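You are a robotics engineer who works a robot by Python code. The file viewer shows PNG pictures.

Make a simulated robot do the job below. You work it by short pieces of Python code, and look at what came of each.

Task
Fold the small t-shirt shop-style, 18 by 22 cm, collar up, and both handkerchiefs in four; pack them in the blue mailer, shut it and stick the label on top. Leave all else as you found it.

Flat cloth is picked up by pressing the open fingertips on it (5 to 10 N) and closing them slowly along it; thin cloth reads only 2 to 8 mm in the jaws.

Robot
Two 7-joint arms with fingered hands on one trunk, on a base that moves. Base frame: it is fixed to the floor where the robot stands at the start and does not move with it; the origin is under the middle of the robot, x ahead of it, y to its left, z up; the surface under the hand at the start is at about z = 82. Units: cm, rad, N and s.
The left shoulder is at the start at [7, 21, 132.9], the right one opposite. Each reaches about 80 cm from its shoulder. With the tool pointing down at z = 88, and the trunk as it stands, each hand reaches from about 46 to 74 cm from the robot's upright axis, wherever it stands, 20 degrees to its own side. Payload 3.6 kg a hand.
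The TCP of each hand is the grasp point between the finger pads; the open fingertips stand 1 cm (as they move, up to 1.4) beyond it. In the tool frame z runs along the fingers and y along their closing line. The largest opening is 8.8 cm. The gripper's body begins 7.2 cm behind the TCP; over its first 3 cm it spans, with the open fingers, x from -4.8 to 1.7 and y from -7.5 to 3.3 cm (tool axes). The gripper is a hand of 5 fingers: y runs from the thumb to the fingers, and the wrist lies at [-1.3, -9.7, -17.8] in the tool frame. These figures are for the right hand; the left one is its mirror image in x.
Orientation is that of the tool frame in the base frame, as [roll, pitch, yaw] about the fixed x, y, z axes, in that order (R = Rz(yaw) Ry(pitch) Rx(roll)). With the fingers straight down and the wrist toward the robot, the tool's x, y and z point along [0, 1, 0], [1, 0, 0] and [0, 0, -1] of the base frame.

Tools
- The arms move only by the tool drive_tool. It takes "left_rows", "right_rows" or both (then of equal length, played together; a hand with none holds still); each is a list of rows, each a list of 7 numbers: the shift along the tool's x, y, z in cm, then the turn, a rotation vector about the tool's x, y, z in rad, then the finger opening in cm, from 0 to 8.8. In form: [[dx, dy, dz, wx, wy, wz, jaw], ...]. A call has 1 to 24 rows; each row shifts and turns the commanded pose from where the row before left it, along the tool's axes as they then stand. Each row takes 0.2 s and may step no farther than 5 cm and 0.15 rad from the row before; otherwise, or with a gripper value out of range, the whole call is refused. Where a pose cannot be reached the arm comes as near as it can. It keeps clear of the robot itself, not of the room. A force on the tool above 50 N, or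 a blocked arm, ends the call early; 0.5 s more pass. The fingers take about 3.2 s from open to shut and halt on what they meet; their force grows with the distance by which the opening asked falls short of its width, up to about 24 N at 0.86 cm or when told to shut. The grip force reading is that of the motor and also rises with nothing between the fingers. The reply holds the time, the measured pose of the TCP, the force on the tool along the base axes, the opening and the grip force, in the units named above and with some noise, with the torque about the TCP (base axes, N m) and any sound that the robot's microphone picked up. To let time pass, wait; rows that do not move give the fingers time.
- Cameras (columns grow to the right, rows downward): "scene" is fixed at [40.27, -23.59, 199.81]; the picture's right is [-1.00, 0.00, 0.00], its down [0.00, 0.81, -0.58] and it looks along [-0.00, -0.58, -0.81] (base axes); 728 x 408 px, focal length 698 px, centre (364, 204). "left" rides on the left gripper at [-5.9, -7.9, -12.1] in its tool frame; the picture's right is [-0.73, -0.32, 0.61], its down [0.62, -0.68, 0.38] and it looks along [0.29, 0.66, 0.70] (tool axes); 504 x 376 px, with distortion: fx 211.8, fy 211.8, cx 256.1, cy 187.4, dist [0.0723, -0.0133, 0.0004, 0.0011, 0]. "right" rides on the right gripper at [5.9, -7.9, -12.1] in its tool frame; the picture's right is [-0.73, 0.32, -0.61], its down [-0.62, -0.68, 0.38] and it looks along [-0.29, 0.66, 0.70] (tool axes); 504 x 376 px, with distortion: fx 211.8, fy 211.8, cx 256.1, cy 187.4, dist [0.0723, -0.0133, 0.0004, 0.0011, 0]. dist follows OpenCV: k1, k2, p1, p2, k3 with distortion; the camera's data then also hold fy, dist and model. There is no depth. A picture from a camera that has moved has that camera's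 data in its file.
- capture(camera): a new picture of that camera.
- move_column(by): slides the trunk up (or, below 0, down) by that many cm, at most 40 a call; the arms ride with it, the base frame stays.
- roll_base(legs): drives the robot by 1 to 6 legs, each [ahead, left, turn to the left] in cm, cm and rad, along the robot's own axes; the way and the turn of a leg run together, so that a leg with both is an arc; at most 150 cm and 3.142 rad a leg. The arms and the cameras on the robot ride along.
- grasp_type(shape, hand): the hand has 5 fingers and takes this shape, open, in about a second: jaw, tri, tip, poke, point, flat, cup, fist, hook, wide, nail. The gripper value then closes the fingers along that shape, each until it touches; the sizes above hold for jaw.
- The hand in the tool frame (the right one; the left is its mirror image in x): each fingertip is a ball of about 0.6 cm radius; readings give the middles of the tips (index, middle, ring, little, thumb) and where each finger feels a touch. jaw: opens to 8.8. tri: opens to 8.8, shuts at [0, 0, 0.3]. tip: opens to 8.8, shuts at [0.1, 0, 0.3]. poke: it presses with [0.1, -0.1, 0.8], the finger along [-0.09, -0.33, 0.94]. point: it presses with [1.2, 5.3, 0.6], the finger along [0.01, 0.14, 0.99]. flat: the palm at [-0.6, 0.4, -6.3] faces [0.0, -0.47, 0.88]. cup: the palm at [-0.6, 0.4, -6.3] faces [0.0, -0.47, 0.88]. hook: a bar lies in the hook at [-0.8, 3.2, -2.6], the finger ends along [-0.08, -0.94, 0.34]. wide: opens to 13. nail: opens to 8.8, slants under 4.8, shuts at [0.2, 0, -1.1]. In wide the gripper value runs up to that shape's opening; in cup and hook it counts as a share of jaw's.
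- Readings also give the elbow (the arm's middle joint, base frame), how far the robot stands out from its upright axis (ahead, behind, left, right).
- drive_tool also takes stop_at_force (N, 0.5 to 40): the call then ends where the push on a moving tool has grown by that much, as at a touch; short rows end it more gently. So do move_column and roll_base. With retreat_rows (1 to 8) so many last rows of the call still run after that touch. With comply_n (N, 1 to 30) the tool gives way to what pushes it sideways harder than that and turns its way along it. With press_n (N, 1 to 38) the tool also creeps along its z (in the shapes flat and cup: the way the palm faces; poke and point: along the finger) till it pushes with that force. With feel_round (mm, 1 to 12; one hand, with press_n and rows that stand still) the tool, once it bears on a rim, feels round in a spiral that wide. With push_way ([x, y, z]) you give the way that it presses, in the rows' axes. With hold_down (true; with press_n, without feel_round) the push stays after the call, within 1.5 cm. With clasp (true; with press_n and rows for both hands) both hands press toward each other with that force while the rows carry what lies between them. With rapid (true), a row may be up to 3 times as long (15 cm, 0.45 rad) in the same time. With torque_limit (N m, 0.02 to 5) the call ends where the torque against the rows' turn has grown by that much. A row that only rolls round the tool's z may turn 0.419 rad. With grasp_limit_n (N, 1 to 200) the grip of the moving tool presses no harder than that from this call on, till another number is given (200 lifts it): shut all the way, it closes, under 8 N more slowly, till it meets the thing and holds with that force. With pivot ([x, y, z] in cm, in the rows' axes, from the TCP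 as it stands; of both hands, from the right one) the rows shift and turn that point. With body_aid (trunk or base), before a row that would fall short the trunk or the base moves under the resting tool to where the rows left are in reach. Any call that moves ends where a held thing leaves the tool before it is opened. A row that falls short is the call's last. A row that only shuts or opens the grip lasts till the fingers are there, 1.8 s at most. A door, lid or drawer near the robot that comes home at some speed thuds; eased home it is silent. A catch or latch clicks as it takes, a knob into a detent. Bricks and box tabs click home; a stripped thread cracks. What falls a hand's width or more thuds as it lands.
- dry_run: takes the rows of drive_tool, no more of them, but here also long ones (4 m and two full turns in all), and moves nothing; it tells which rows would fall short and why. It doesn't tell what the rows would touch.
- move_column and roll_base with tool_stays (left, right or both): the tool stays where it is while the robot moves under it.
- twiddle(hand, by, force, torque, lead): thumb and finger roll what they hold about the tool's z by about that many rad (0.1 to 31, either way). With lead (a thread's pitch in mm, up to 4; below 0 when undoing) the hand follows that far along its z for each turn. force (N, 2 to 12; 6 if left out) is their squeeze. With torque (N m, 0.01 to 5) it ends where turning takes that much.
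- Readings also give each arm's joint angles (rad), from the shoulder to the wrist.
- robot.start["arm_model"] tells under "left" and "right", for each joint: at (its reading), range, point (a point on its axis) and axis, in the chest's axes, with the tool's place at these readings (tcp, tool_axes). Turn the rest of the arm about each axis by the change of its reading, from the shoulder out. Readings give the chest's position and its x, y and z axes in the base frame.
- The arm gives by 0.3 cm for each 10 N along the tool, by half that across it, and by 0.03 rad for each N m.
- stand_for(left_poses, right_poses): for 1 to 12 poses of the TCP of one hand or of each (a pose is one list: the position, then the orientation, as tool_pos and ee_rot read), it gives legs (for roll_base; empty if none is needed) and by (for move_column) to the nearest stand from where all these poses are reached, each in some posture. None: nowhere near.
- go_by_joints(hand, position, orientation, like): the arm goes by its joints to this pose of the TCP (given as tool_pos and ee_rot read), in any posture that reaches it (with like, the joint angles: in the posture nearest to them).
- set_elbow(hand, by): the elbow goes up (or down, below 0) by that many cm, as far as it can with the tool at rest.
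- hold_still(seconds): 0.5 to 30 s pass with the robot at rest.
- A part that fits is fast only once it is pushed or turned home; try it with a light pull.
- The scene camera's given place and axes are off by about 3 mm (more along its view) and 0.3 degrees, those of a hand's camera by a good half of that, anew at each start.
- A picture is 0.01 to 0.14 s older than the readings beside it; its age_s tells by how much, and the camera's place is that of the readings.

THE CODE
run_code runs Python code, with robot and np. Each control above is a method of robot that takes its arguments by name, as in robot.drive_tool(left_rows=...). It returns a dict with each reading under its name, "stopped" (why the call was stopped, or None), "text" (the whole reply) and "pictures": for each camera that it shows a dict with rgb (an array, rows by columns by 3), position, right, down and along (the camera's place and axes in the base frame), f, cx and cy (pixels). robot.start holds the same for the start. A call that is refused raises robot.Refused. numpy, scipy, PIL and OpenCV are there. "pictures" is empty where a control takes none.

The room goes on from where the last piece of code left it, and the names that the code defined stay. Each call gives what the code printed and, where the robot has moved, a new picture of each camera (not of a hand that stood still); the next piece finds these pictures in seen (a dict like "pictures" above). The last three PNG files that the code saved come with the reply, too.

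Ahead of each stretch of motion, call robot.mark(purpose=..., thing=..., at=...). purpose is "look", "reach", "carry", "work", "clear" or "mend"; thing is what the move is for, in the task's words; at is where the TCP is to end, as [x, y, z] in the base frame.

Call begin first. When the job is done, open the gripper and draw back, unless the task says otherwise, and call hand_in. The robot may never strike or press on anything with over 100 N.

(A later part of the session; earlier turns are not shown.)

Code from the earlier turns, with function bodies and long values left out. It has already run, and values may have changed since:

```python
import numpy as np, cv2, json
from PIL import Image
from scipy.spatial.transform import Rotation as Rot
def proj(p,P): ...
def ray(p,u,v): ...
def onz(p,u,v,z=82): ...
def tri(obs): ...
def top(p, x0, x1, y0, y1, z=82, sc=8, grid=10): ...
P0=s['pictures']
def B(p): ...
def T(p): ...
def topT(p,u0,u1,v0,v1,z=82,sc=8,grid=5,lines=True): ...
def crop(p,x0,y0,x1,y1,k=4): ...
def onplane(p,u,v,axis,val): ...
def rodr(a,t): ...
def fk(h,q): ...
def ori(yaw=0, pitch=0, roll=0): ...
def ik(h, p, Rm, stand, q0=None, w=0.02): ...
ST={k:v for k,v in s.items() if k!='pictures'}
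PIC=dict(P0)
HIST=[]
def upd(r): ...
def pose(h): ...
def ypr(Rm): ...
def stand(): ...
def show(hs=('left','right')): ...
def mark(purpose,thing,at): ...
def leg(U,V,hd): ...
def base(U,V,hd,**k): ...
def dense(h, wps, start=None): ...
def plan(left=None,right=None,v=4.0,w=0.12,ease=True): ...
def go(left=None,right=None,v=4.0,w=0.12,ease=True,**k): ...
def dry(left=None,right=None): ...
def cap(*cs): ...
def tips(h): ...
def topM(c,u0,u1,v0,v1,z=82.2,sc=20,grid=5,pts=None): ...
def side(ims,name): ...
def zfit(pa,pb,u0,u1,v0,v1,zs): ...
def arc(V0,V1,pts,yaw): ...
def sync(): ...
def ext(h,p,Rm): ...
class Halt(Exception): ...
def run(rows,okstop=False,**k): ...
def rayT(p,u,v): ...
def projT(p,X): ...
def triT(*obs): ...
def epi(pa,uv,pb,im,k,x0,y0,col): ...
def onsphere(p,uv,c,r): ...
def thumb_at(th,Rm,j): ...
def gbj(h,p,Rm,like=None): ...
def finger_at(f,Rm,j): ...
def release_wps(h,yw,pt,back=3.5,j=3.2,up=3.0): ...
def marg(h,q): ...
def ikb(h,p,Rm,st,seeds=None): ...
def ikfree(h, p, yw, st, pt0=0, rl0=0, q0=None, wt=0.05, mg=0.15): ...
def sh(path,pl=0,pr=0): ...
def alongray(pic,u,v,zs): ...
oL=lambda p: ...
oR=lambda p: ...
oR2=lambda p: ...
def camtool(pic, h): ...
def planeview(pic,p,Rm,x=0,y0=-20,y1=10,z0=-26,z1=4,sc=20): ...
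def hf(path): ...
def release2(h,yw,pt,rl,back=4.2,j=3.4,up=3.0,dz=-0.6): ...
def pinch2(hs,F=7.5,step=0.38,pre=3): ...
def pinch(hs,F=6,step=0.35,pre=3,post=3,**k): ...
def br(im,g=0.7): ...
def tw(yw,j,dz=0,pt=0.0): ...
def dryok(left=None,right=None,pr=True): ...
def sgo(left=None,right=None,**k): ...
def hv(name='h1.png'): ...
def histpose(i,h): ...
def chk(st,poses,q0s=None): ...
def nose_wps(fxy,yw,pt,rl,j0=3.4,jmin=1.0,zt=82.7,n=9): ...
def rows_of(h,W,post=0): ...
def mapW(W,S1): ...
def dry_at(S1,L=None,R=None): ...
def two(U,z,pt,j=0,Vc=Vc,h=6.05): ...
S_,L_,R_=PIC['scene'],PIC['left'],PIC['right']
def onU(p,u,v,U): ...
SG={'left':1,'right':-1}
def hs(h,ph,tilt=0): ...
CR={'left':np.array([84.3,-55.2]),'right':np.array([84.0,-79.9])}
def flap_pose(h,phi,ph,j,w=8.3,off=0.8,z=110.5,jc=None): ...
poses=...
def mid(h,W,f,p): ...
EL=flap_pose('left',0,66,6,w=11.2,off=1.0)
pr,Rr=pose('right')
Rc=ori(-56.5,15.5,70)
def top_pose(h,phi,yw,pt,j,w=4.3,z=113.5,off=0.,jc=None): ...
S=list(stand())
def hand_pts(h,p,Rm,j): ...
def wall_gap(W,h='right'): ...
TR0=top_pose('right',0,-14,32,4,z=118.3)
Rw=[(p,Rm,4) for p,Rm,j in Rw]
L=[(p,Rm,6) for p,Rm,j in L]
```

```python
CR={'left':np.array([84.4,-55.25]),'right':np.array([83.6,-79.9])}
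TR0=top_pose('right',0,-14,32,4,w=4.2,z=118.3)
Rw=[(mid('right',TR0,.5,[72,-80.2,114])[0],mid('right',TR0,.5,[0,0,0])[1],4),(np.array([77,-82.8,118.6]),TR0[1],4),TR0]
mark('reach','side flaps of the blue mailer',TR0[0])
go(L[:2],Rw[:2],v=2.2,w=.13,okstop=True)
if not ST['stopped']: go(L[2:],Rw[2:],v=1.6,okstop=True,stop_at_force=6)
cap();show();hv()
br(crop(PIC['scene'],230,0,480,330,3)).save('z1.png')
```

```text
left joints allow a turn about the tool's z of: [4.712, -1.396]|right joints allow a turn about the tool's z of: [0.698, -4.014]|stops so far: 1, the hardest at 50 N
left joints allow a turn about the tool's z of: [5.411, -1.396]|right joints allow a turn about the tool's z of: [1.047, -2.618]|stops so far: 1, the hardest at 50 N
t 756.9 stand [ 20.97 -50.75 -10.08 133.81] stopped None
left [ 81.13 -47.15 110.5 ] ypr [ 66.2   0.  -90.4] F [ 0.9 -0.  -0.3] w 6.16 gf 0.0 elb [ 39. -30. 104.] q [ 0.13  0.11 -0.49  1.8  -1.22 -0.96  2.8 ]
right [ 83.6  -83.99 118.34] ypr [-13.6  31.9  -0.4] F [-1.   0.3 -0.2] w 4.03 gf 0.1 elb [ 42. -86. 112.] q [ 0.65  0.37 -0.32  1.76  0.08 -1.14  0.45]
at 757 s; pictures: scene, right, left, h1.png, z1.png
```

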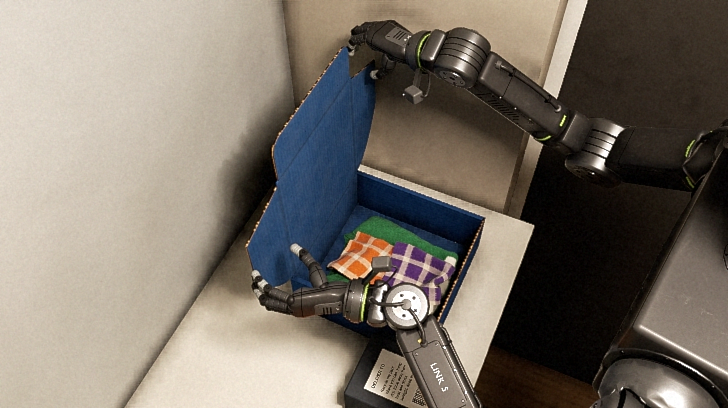

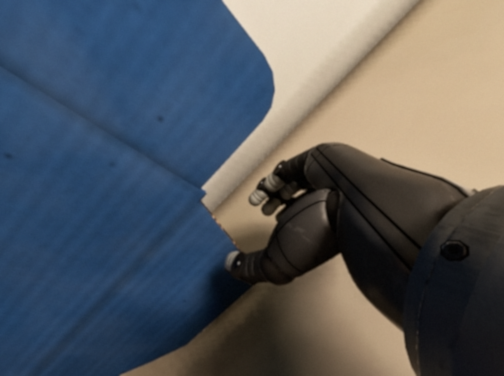

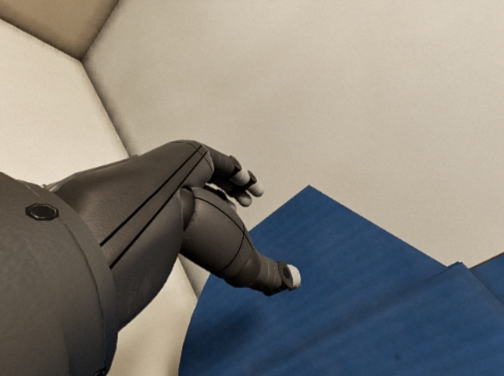

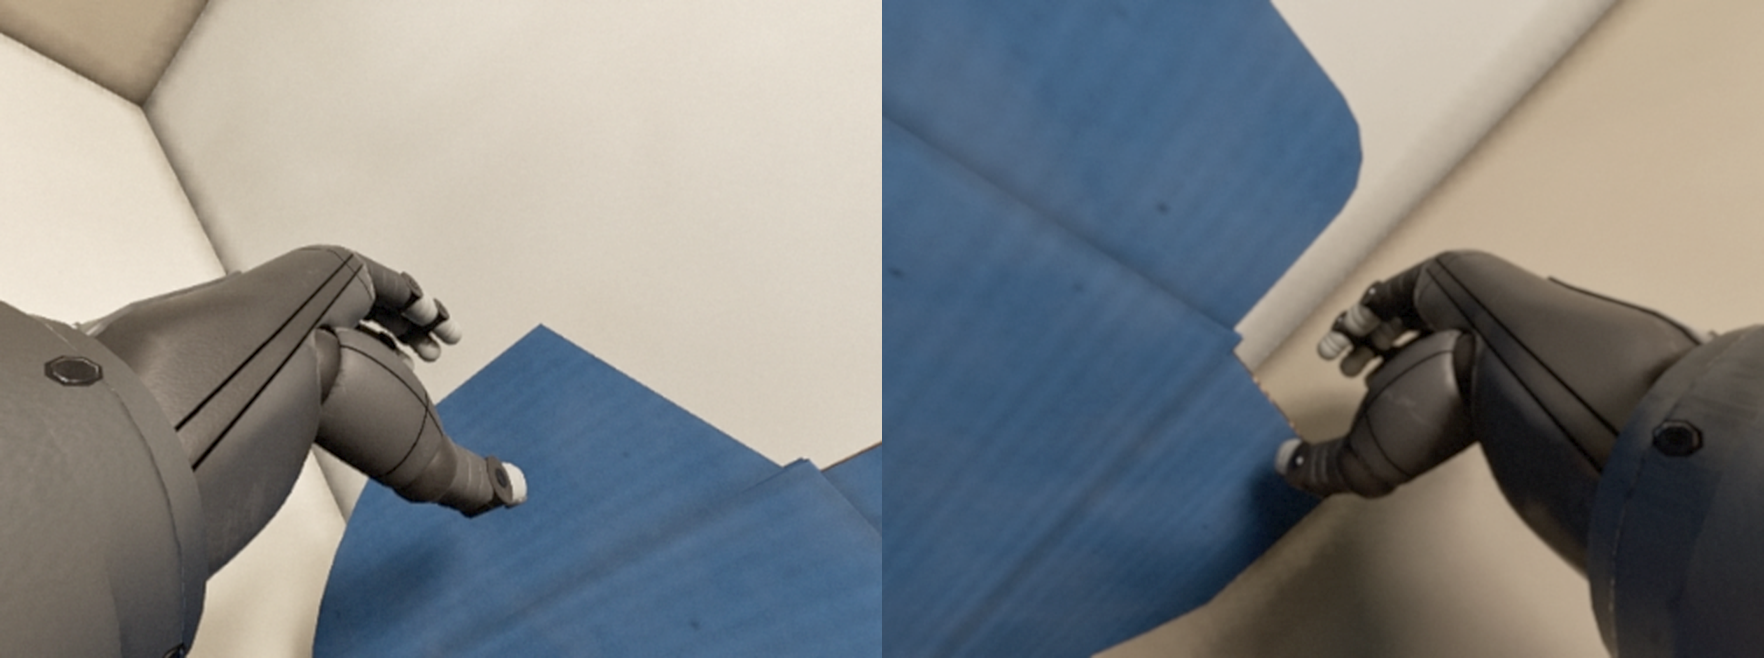

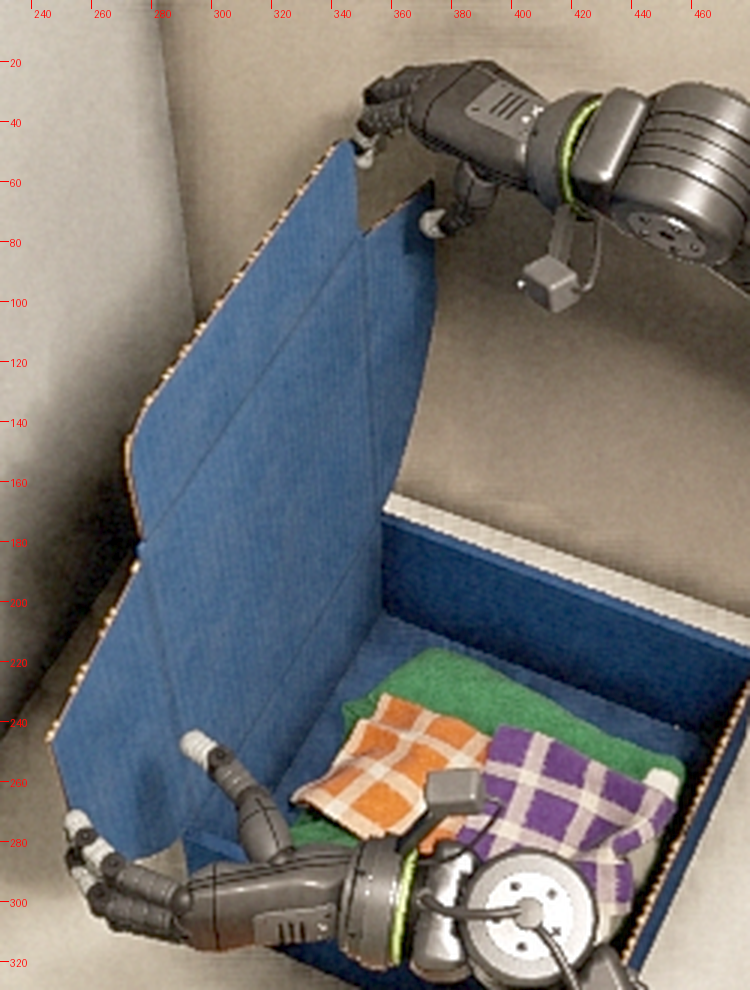

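```python
Rn=HIST[-2]['right']
print('R notch',triT((PIC['right'],201,200),(Rn,159.5,132)),triT((PIC['right'],201,200),(R_,365,9.5)))
print('L top',triT((PIC['left'],309,185),(L_,101.5,154.5)),triT((PIC['left'],309,185),(HIST[-2]['left'],289.5,142.5)))
EL=flap_pose('left',0,66,6,w=11.0,off=1.3)
go([EL],[top_pose('right',0,-14,32,4,w=4.2,z=113.6)],v=1.2,okstop=True,stop_at_force=5)
show()
cap();hv()
br(crop(PIC['scene'],230,0,480,330,3)).save('z1.png')
```

```text
R notch (array([ 84.64, -80.13, 117.58]), [0.04, 0.04]) (array([ 84.28, -79.94, 117.77]), [0.08, 0.08])
L top (array([ 85.43, -45.89, 114.56]), [0.0, 0.0]) (array([ 84.08, -46.26, 114.63]), [0.12, 0.12])
left joints allow a turn about the tool's z of: [5.585, -1.396]|right joints allow a turn about the tool's z of: [1.222, -3.142]|stops so far: 1, the hardest at 50 N
t 759.3 stand [ 20.97 -50.75 -10.08 133.82] stopped None
left [ 83.94 -47.47 110.45] ypr [ 65.8  -0.3 -90. ] F [ 1.1 -0.6 -1.4] w 6.16 gf 0.0 elb [ 41. -31. 104.] q [ 0.21  0.1  -0.48  1.71 -1.18 -0.94  2.81]
right [ 83.62 -84.11 113.54] ypr [-13.9  31.7   0. ] F [-0.3  0.5  0.2] w 4.03 gf 0.0 elb [ 40. -86. 111.] q [ 0.56  0.36 -0.33  1.71  0.03 -1.02  0.48]
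at 759 s; pictures: scene, right, left, h1.png, z1.png
```

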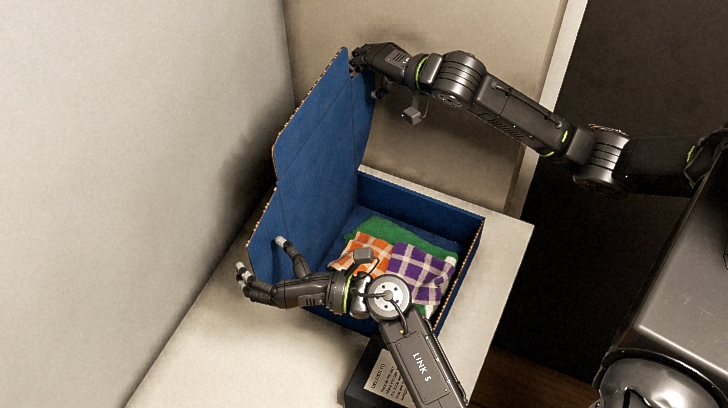

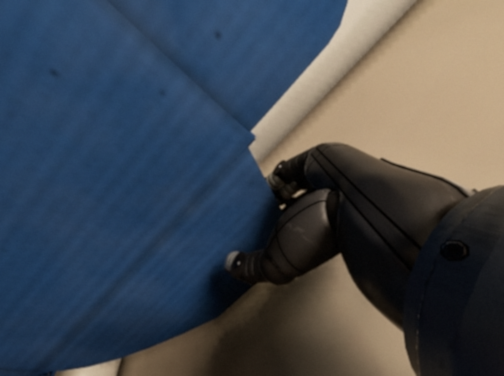

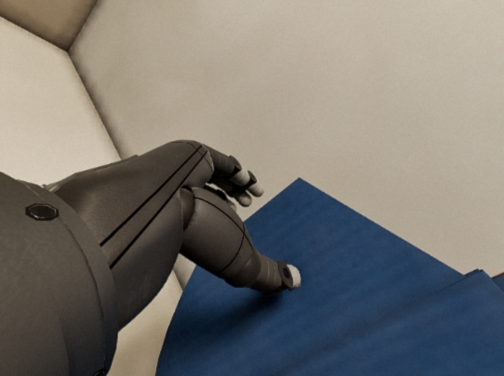

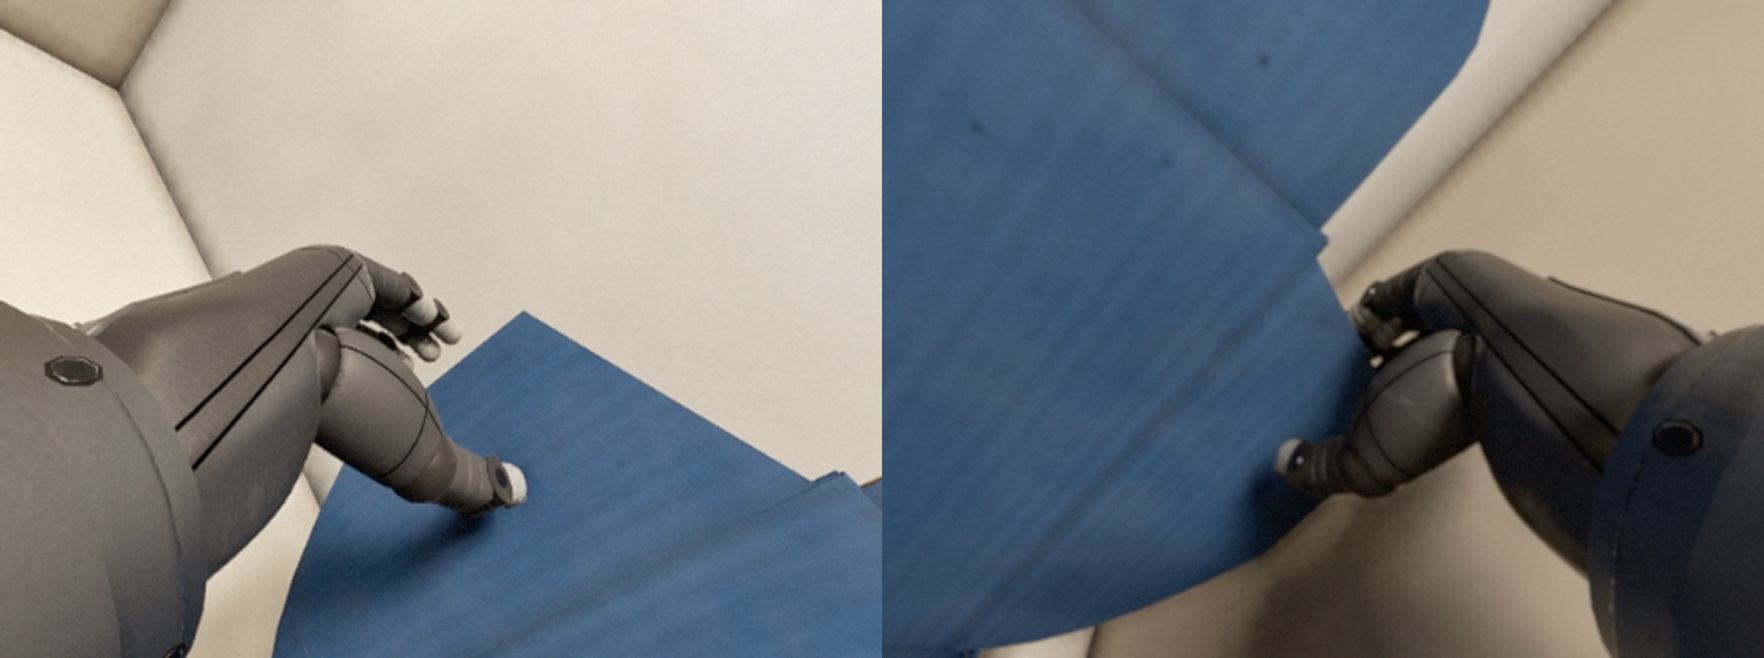

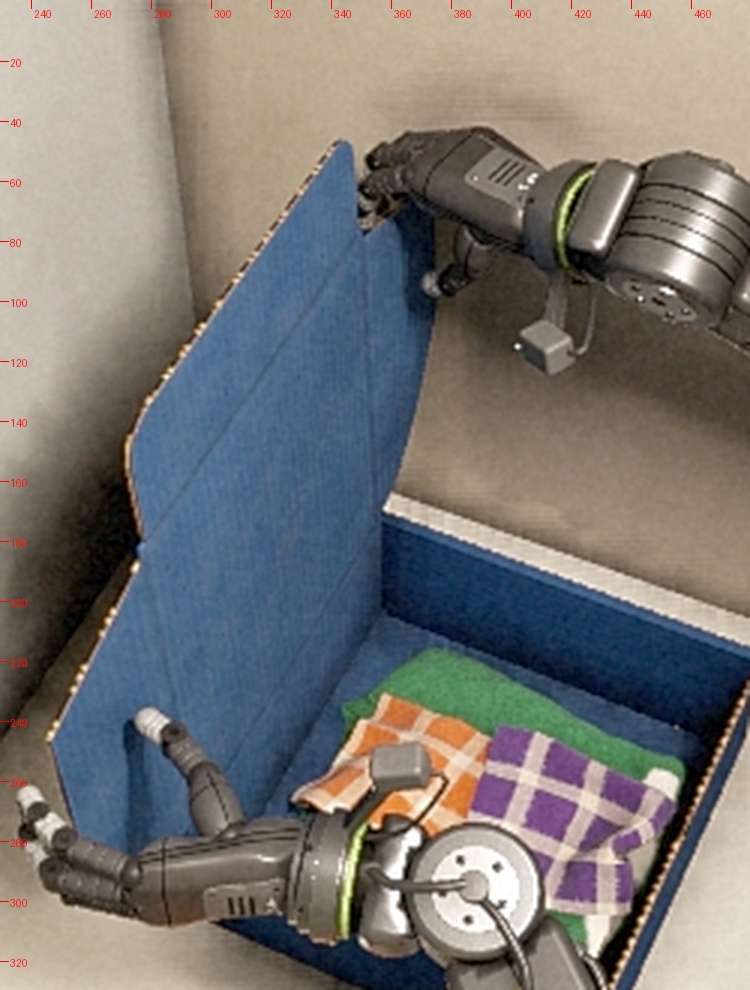

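```python
CR={'left':np.array([84.55,-55.3]),'right':np.array([84.3,-80.0])}
mark('work','side flaps of the blue mailer',flap_pose('left',100,58,5,w=7.5)[0])
Rw=[top_pose('right',6,-14,32,2.2,w=4.15,z=113.5),top_pose('right',12,-14,32,0.8,w=4.15,z=113.5),top_pose('right',13,-14,32,0,w=4.15,z=113.5)]
L=[flap_pose('left',0,66,5.6,w=10.0,off=1.5),flap_pose('left',0,66,5.2,w=9.2,off=1.5),flap_pose('left',0,66,5,w=8.8,off=1.45)]
go(L,Rw,v=.22,ease=False,okstop=True,grasp_limit_n=12)
run({'right_rows':[[0,0,0,0,0,0,0]]*3,'left_rows':[[0,0,0,0,0,0,5]]*3},okstop=True)
show();print(ST['left_touch'],ST['right_touch'])
cap();s1=br(crop(PIC['scene'],220,0,480,330,3))
L=[flap_pose('left',a,66,5,w=w,off=o) for a,w,o in[(12,8.6,1.25),(25,8.3,1.0),(40,7.9,.78)]]
go(L,v=.8,okstop=True,stop_at_force=10)
show();print(ST['left_touch'],ST['right_touch'])
cap();hv();side([s1,br(crop(PIC['scene'],220,0,480,330,3))],'z1.png')
```

```text
left joints allow a turn about the tool's z of: [5.585, -1.047]|right joints allow a turn about the tool's z of: [1.222, -3.491]|stops so far: 1, the hardest at 50 N
left joints allow a turn about the tool's z of: [5.585, -1.047]|right joints allow a turn about the tool's z of: [1.222, -3.491]|stops so far: 1, the hardest at 50 N
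t 762.5 stand [ 20.97 -50.75 -10.08 133.82] stopped None
left [ 84.46 -49.17 110.53] ypr [ 66.2   0.4 -89.9] F [ 0.5  2.  -1.1] w 5.19 gf 0.1 elb [ 42. -33. 105.] q [ 0.24  0.06 -0.5   1.65 -1.22 -0.95  2.82]
right [ 83.37 -84.1  113.54] ypr [-13.8  31.8   0.1] F [-0.1 -1.3 -0.4] w 0.26 gf 11.9 elb [ 40. -86. 111.] q [ 0.55  0.37 -0.32  1.73  0.03 -1.02  0.48]
[None, None, None, [3.49, 2.87, -1.06], [-0.02, -3.02, 0.82]] [[0.73, 1.32, -2.79], [-1.03, 0.23, 0.01], [-2.37, 0.65, -0.16], [-3.51, 1.44, -1.04], [-0.1, -0.55, 0.37]]
left joints allow a turn about the tool's z of: [5.411, -0.698]|stops so far: 1, the hardest at 50 N
t 766.7 stand [ 20.97 -50.75 -10.08 133.84] stopped None
left [ 78.43 -51.17 110.44] ypr [ 66.1   0.3 -89.6] F [-1.3 10.1 -1.6] w 5.02 gf 0.1 elb [ 38. -33. 104.] q [ 0.11  0.04 -0.58  1.8  -1.29 -1.04  2.79]
right [ 83.37 -84.36 113.6 ] ypr [-13.8  32.   -0.1] F [ 0.6 -9.   0.7] w 0.2 gf 11.5 elb [ 40. -86. 111.] q [ 0.55  0.37 -0.32  1.72  0.04 -1.02  0.48]
[None, None, None, [3.81, 2.98, -2.14], None] [[0.6, 1.14, -3.02], [-0.99, 0.22, 0.12], [-2.44, 0.65, -0.15], [-3.71, 1.28, -0.96], [-0.18, -0.48, 0.31]]
at 767 s; pictures: scene, right, left, h1.png, z1.png
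```

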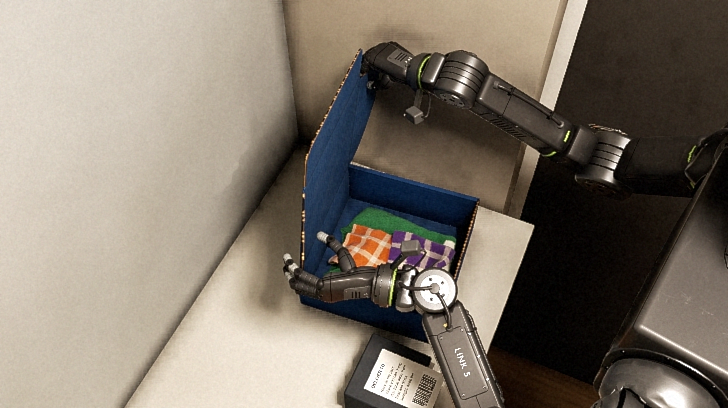

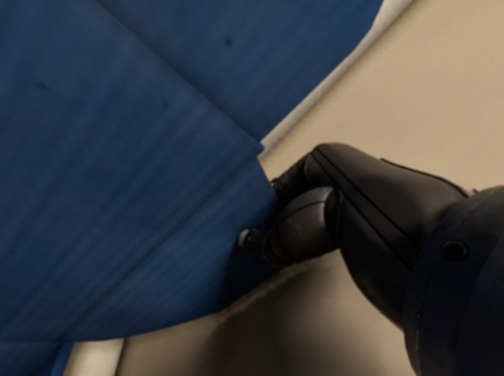

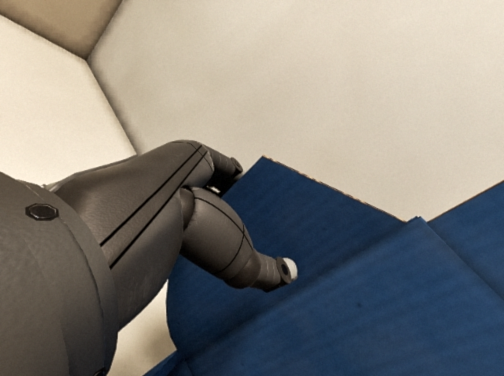

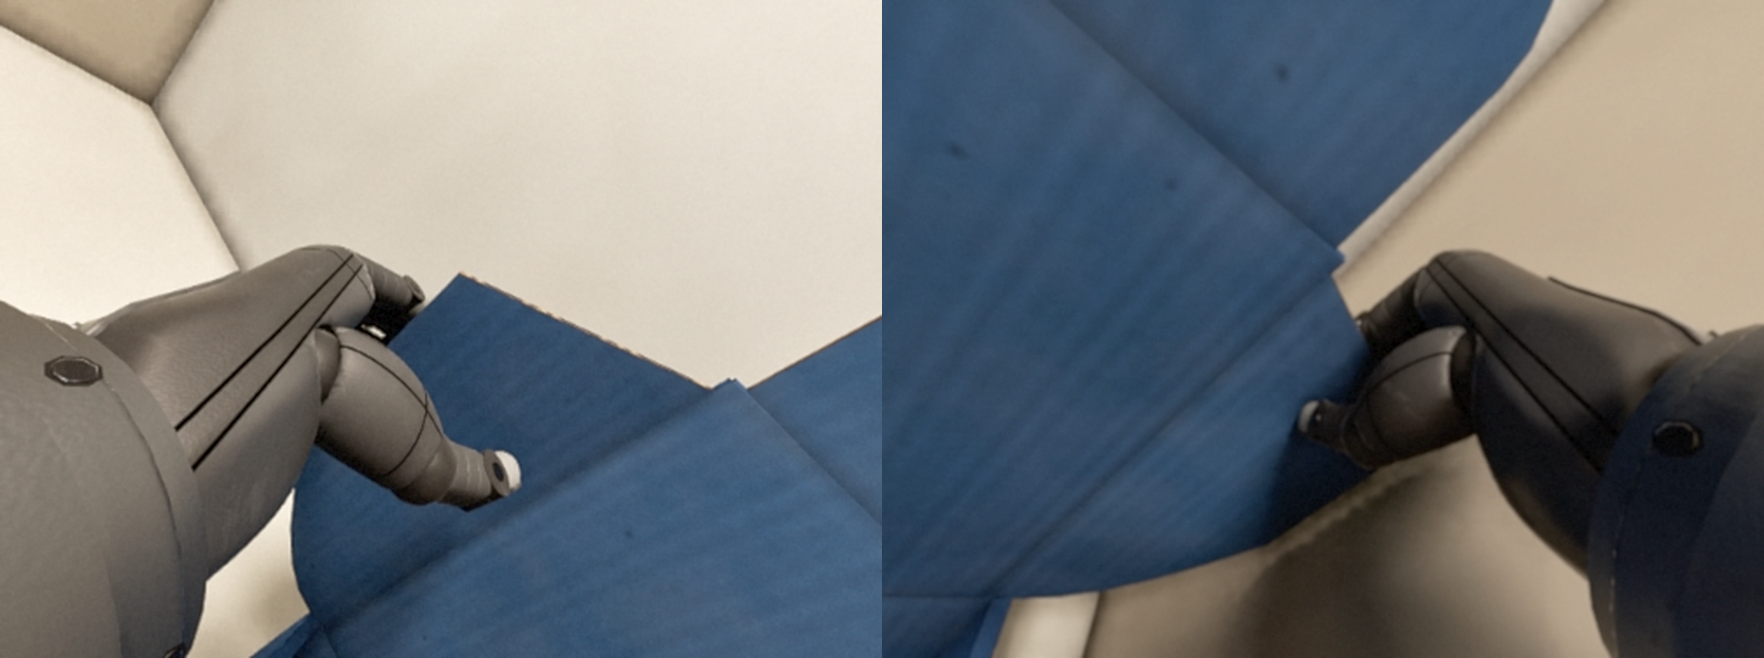

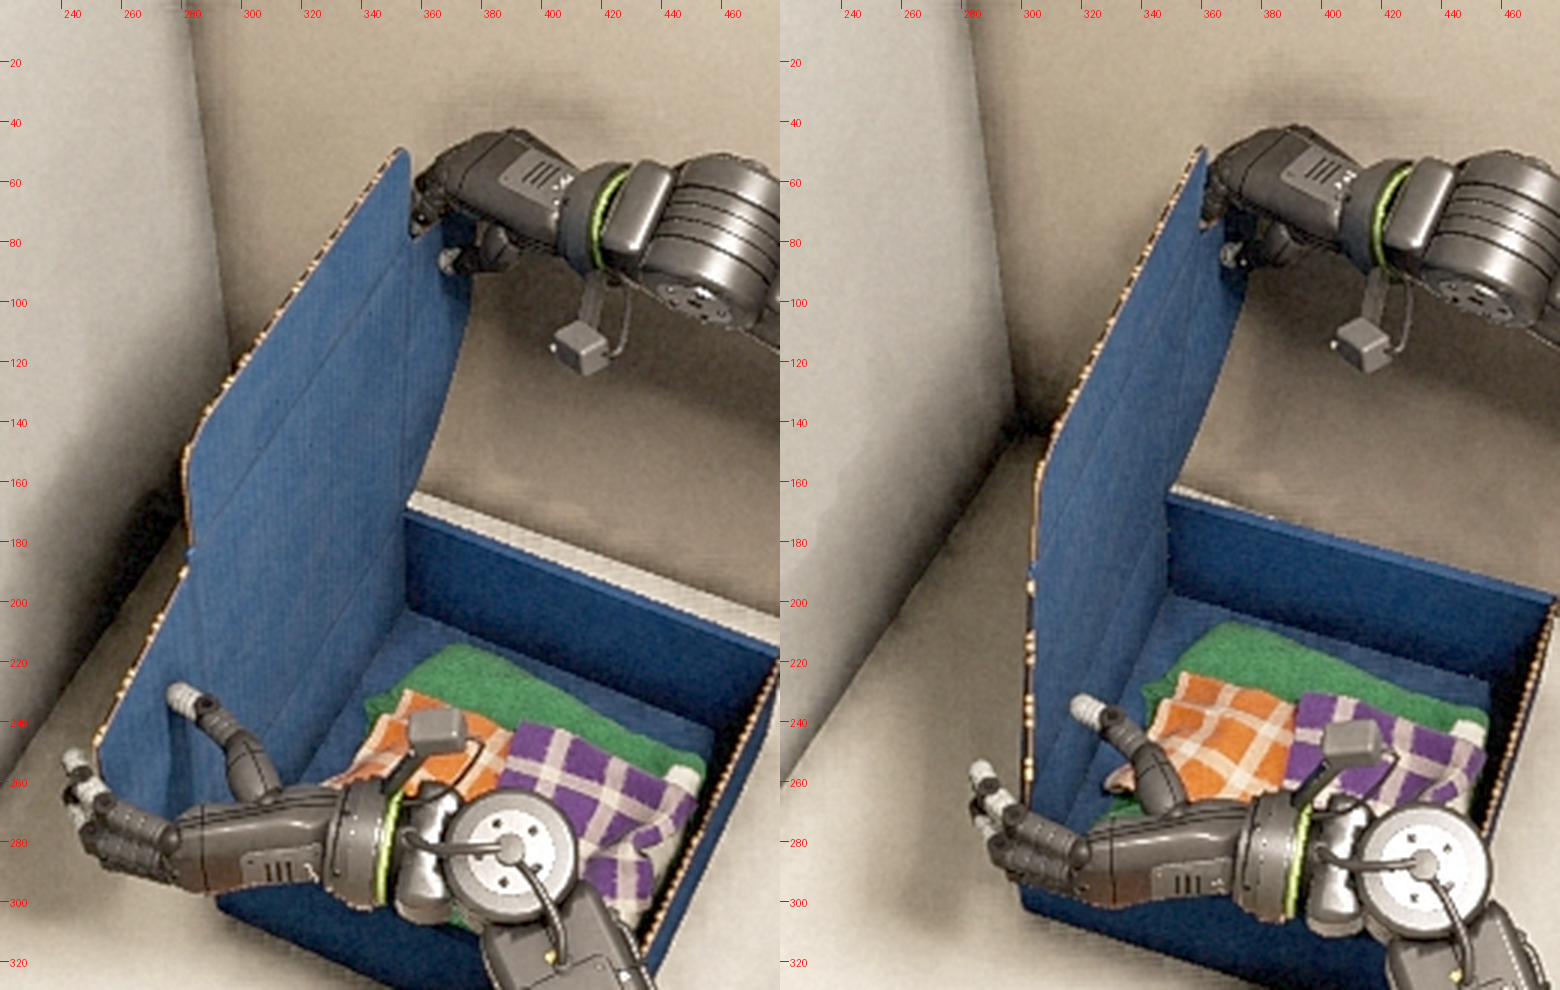

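```python
def lidgeo(Lt,Ln,Rn_):
    a,e1=triT(*Lt);b,e2=triT(*Ln);c,e3=triT(*Rn_)
    lid=np.degrees(np.arctan2(-(b-c)[0],(b-c)[1]));fl=np.degrees(np.arctan2(-(a-b)[0],(a-b)[1]))
    print('tip',a,e1,'Lnotch',b,e2,'Rnotch',c,e3,'lid yaw',lid.round(1),'left flap',(fl-lid).round(1))
S1=PIC['scene']
lidgeo([(PIC['left'],263,156),(S1,302,259)],[(PIC['left'],406,222),(S1,303,196)],[(PIC['right'],258,156),(S1,360,76)])
print(T(ST['left_ft_torque']),T(ST['right_ft_torque']))
side([br(topM('scene',52,90,-90,-48,92.2,20,2,pts=[])),br(crop(S1,280,150,340,330,5))],'z1.png')
```

```text
tip [ 76.36 -47.69 113.89] [0.25, 0.25] Lnotch [ 79.81 -55.53 117.55] [0.34, 0.34] Rnotch [ 82.52 -80.52 118.  ] [0.1, 0.1] lid yaw 6.2 left flap 17.5
[ 0.39 -0.01 -0.16] [0.01 0.14 0.06]
at 767 s; pictures: z1.png
```

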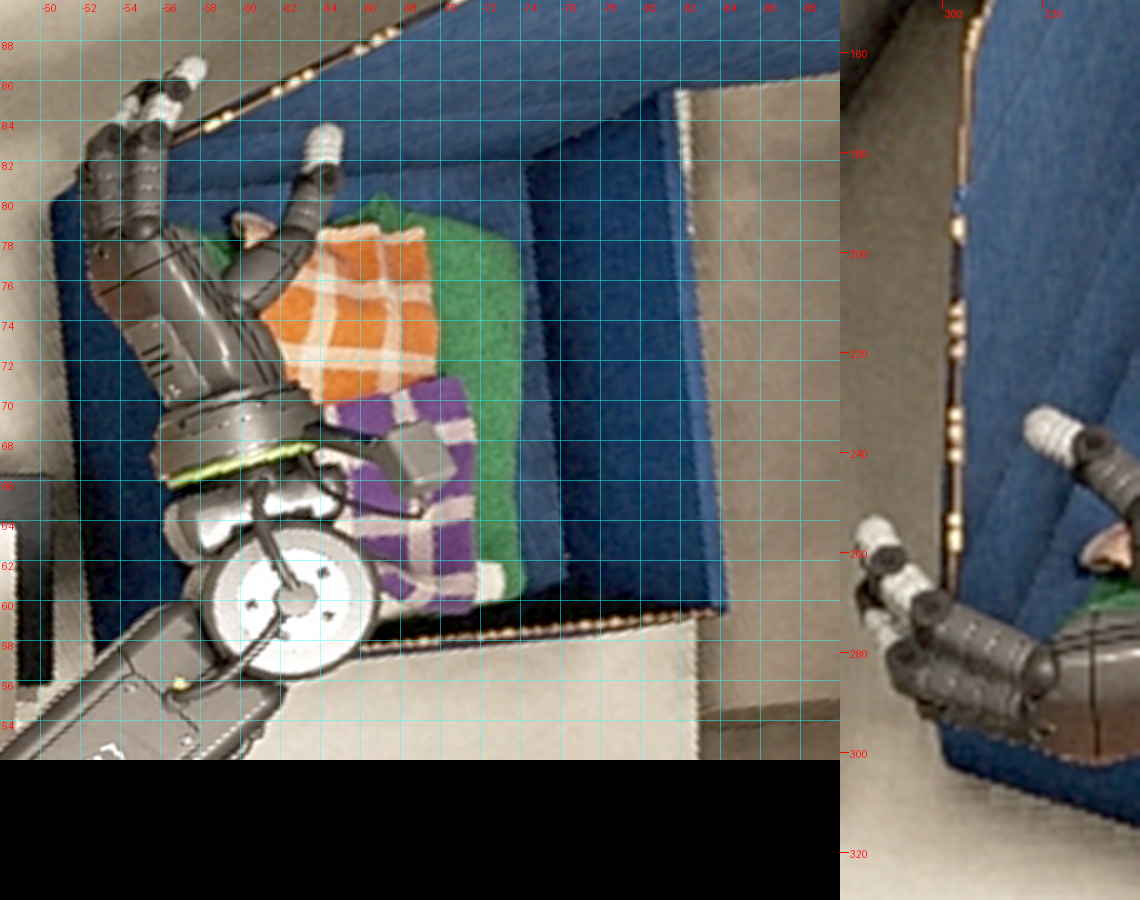

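```python
CR['left']=np.array([84.3,-55.5])
L=[flap_pose('left',55,66,5,w=6.7,off=.75)];print(L[0][0])
go(L,v=.5,okstop=True,stop_at_force=7)
show();print(ST['left_touch'],ST['right_touch'])
cap();hv();side([br(crop(PIC['scene'],220,0,500,370,2)),br(topM('scene',52,90,-90,-48,92.2,19,2,pts=[]))],'z1.png')
```

```text
[ 77.71 -53.75 110.5 ]
left joints allow a turn about the tool's z of: [4.538, -0.349]|stops so far: 1, the hardest at 50 N
t 768.9 stand [ 20.97 -50.75 -10.08 133.83] stopped None
left [ 77.76 -54.02 110.56] ypr [ 65.8  -0.4 -90.3] F [ 0.7  1.2 -1.6] w 5.02 gf 0.0 elb [ 38. -35. 104.] q [ 0.12 -0.02 -0.62  1.75 -1.35 -1.06  2.81]
right [ 83.4  -84.15 113.55] ypr [-13.8  32.   -0.1] F [-0.1 -2.  -0.2] w 0.11 gf 11.7 elb [ 40. -86. 111.] q [ 0.55  0.37 -0.32  1.72  0.03 -1.02  0.48]
[None, None, None, [3.76, 2.64, -2.77], None] [[0.66, 1.29, -2.94], [-0.98, 0.19, 0.14], [-2.29, 0.48, -0.27], [-3.55, 1.17, -1.12], [-0.1, -0.33, 0.4]]
at 769 s; pictures: scene, left, h1.png, z1.png
```

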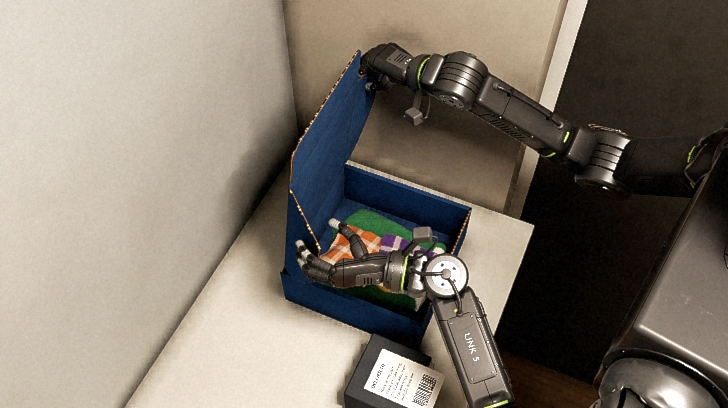

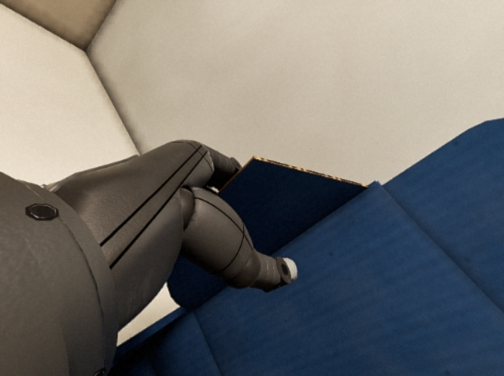

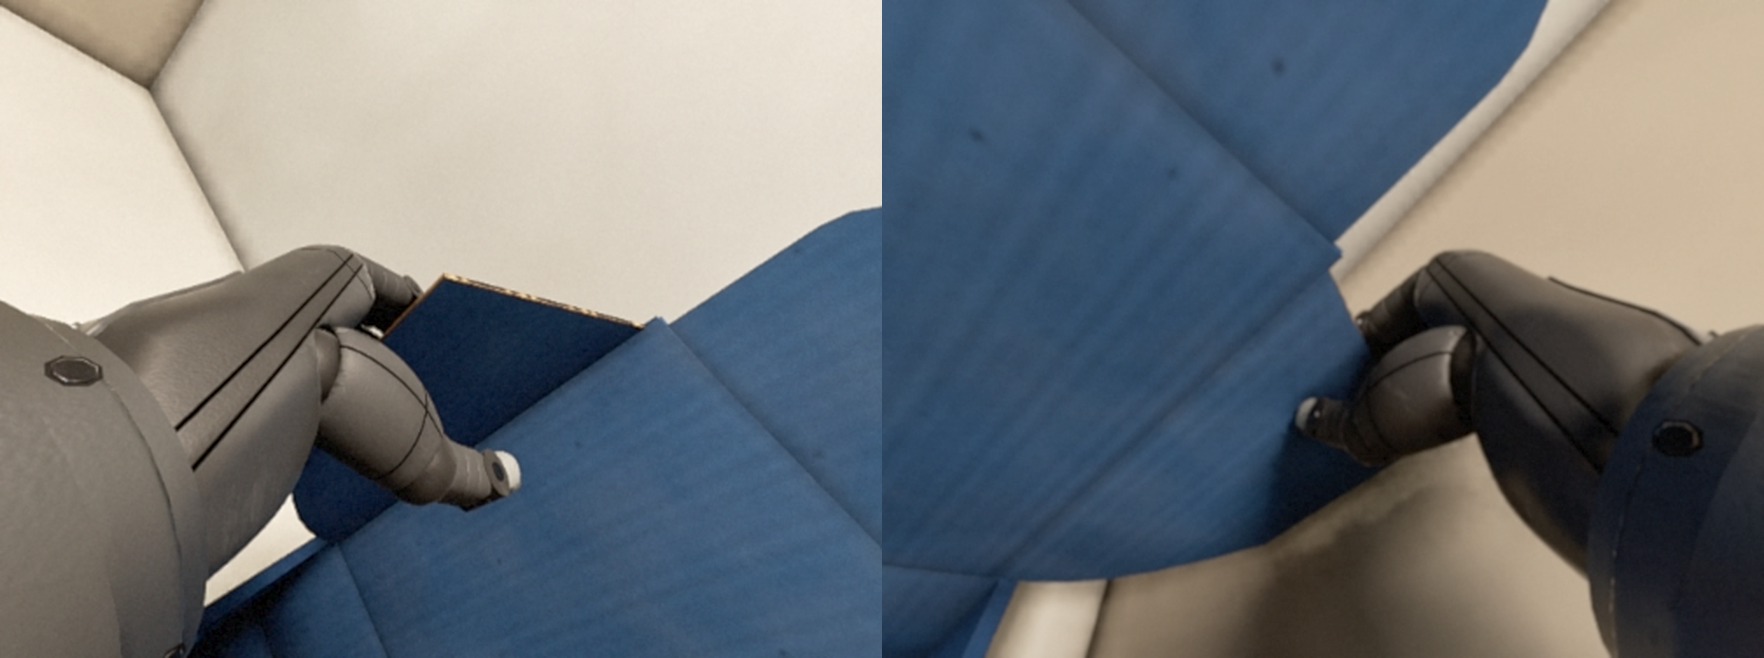

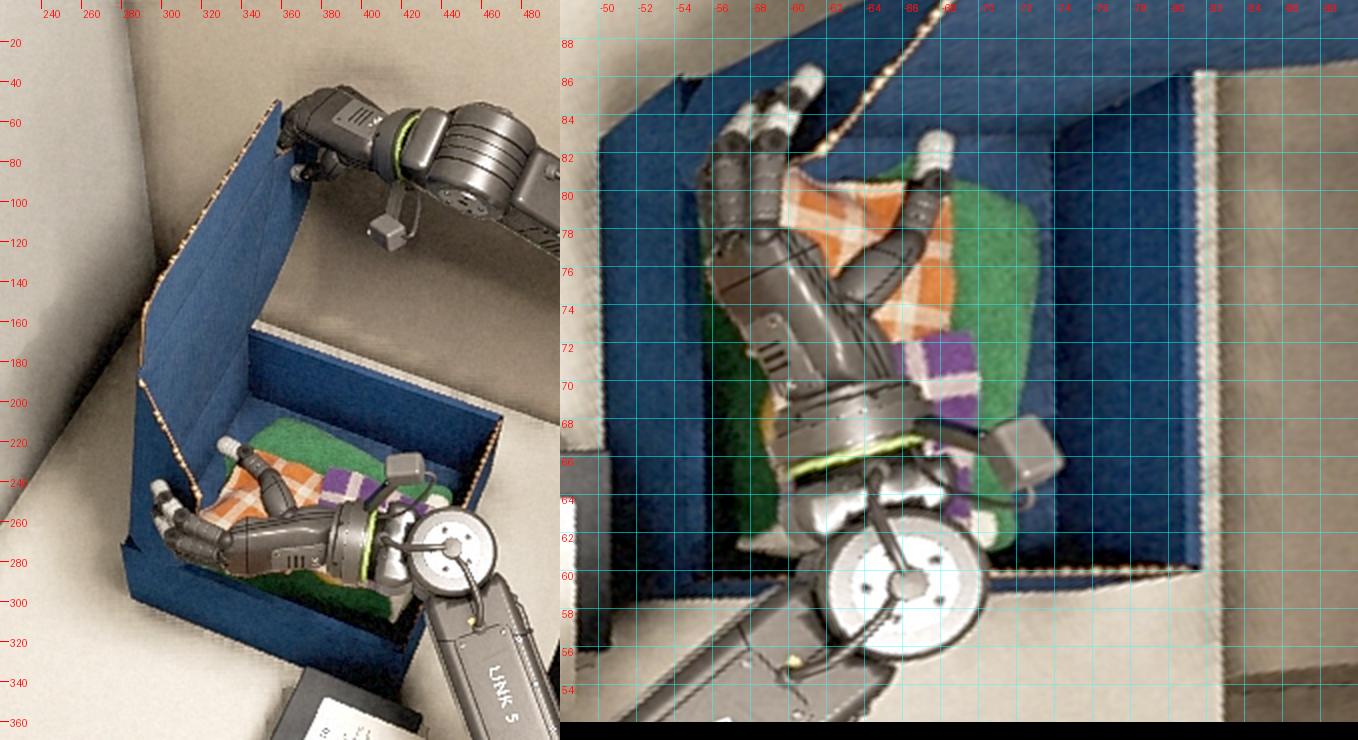

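```python
cap();show()
hv('h1.png')
crop(PIC['scene'],0,0,728,408,2).save('s1.png')
for X in [(60.3,-54.6,92.2),(60.3,-81.7,92.2),(86.6,-54.6,92.2),(86.6,-81.7,92.2),(83,-55.3,118),(83,-80,118)]:
    print(X,np.round(projT(PIC['scene'],X),0))
print(tips('left').round(1));print(tips('right').round(1))
```

```text
t 768.9 stand [ 20.97 -50.75 -10.08 133.83] stopped None
left [ 77.76 -54.02 110.56] ypr [ 65.8  -0.4 -90.3] F [ 0.7  1.2 -1.6] w 5.02 gf 0.0 elb [ 38. -35. 104.] q [ 0.12 -0.02 -0.62  1.75 -1.35 -1.06  2.81]
right [ 83.4  -84.15 113.55] ypr [-13.8  32.   -0.1] F [-0.1 -2.  -0.2] w 0.11 gf 11.7 elb [ 40. -86. 111.] q [ 0.55  0.37 -0.32  1.72  0.03 -1.02  0.48]
(60.3, -54.6, 92.2) [415. 326.]
(60.3, -81.7, 92.2) [470. 207.]
(86.6, -54.6, 92.2) [278. 269.]
(86.6, -81.7, 92.2) [344. 162.]
(83, -55.3, 118) [284. 186.]
(83, -80, 118) [356.  78.]
[[ 79.4 -51.4 111. ]
 [ 79.3 -51.5 109.4]
 [ 79.  -51.1 108.2]
 [ 78.2 -50.6 107.2]
 [ 76.6 -57.  110.5]]
[[ 84.  -83.9 113.5]
 [ 83.8 -85.1 113.6]
 [ 83.6 -86.7 114.1]
 [ 83.3 -87.8 115.1]
 [ 82.9 -84.1 113. ]]
at 769 s; pictures: h1.png, s1.png
```

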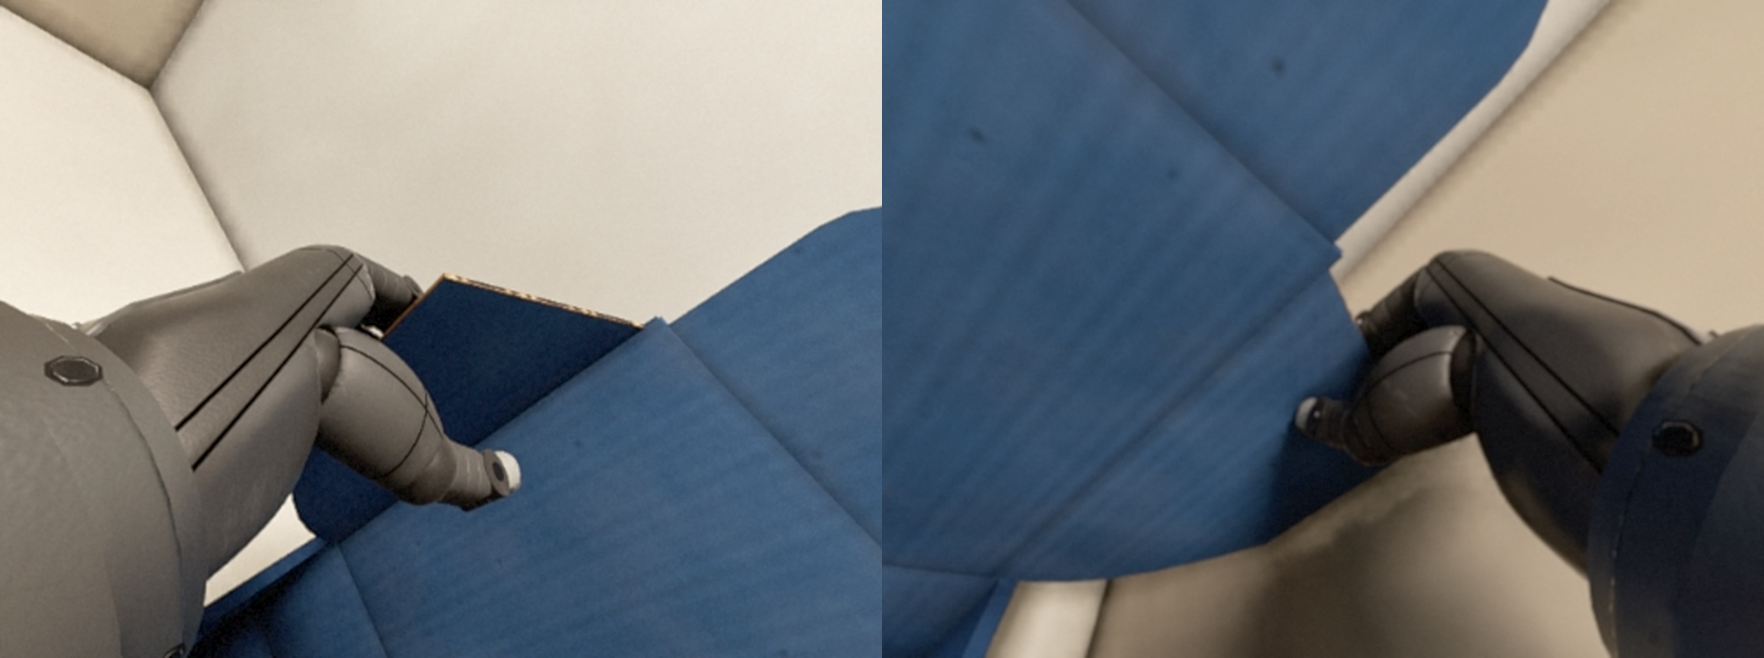

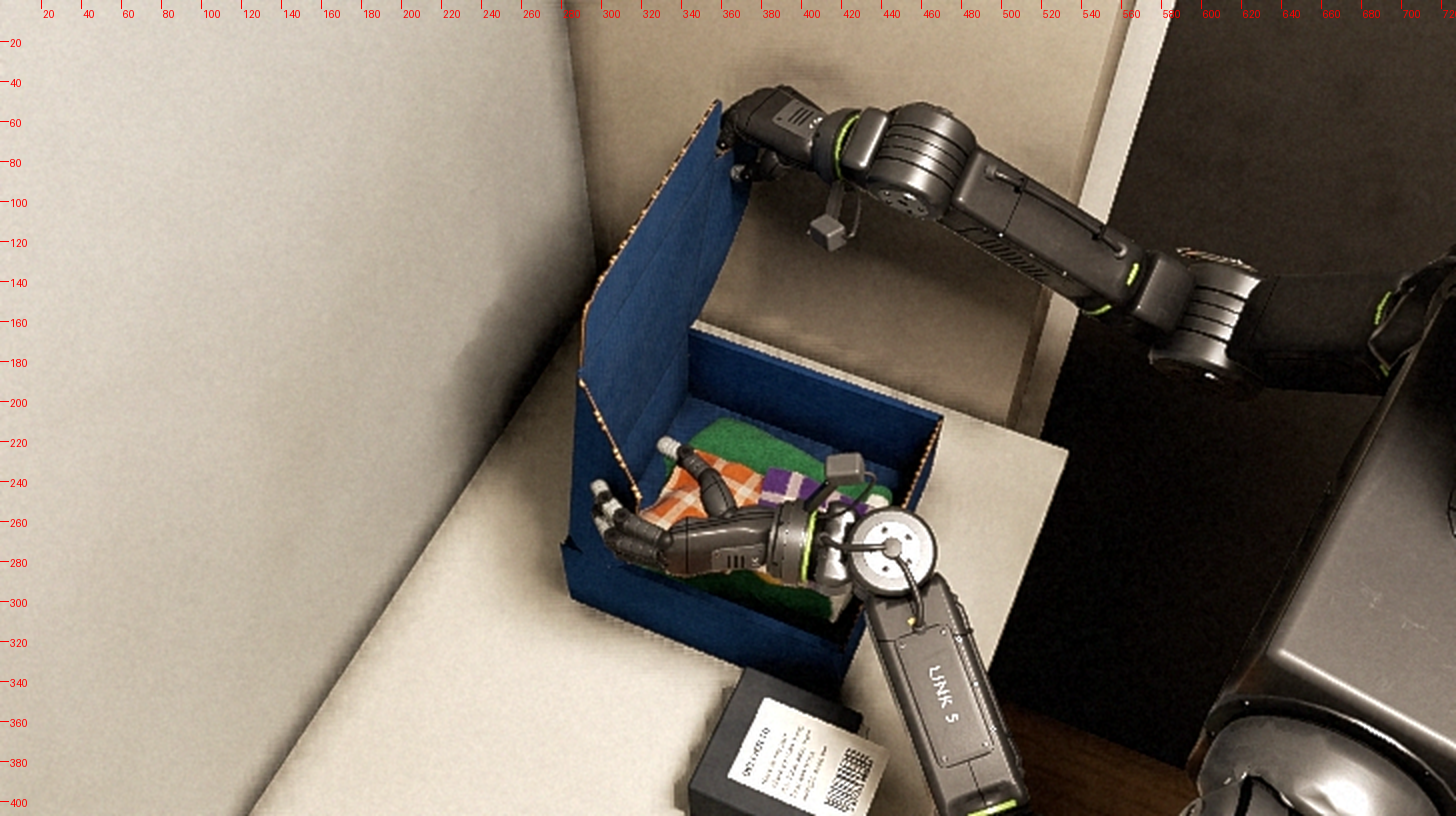

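```python
L,Rr,S=PIC['left'],PIC['right'],PIC['scene']
side([crop(L,200,130,420,240,4),crop(Rr,200,100,320,210,4)],'a.png')
side([crop(S,270,160,350,290,6),crop(S,320,30,400,160,6)],'b.png')
lidgeo([(L,253.2,156.6),(S,320,248)],[(L,376.6,181.2),(S,290,188)],[(Rr,261.2,145.2),(S,361,75)])
```

```text
tip [ 74.91 -50.49 113.64] [0.19, 0.19] Lnotch [ 81.87 -55.4  118.48] [0.3, 0.3] Rnotch [ 82.21 -80.   118.62] [0.27, 0.27] lid yaw 0.8 left flap 54.0
at 769 s; pictures: a.png, b.png
```

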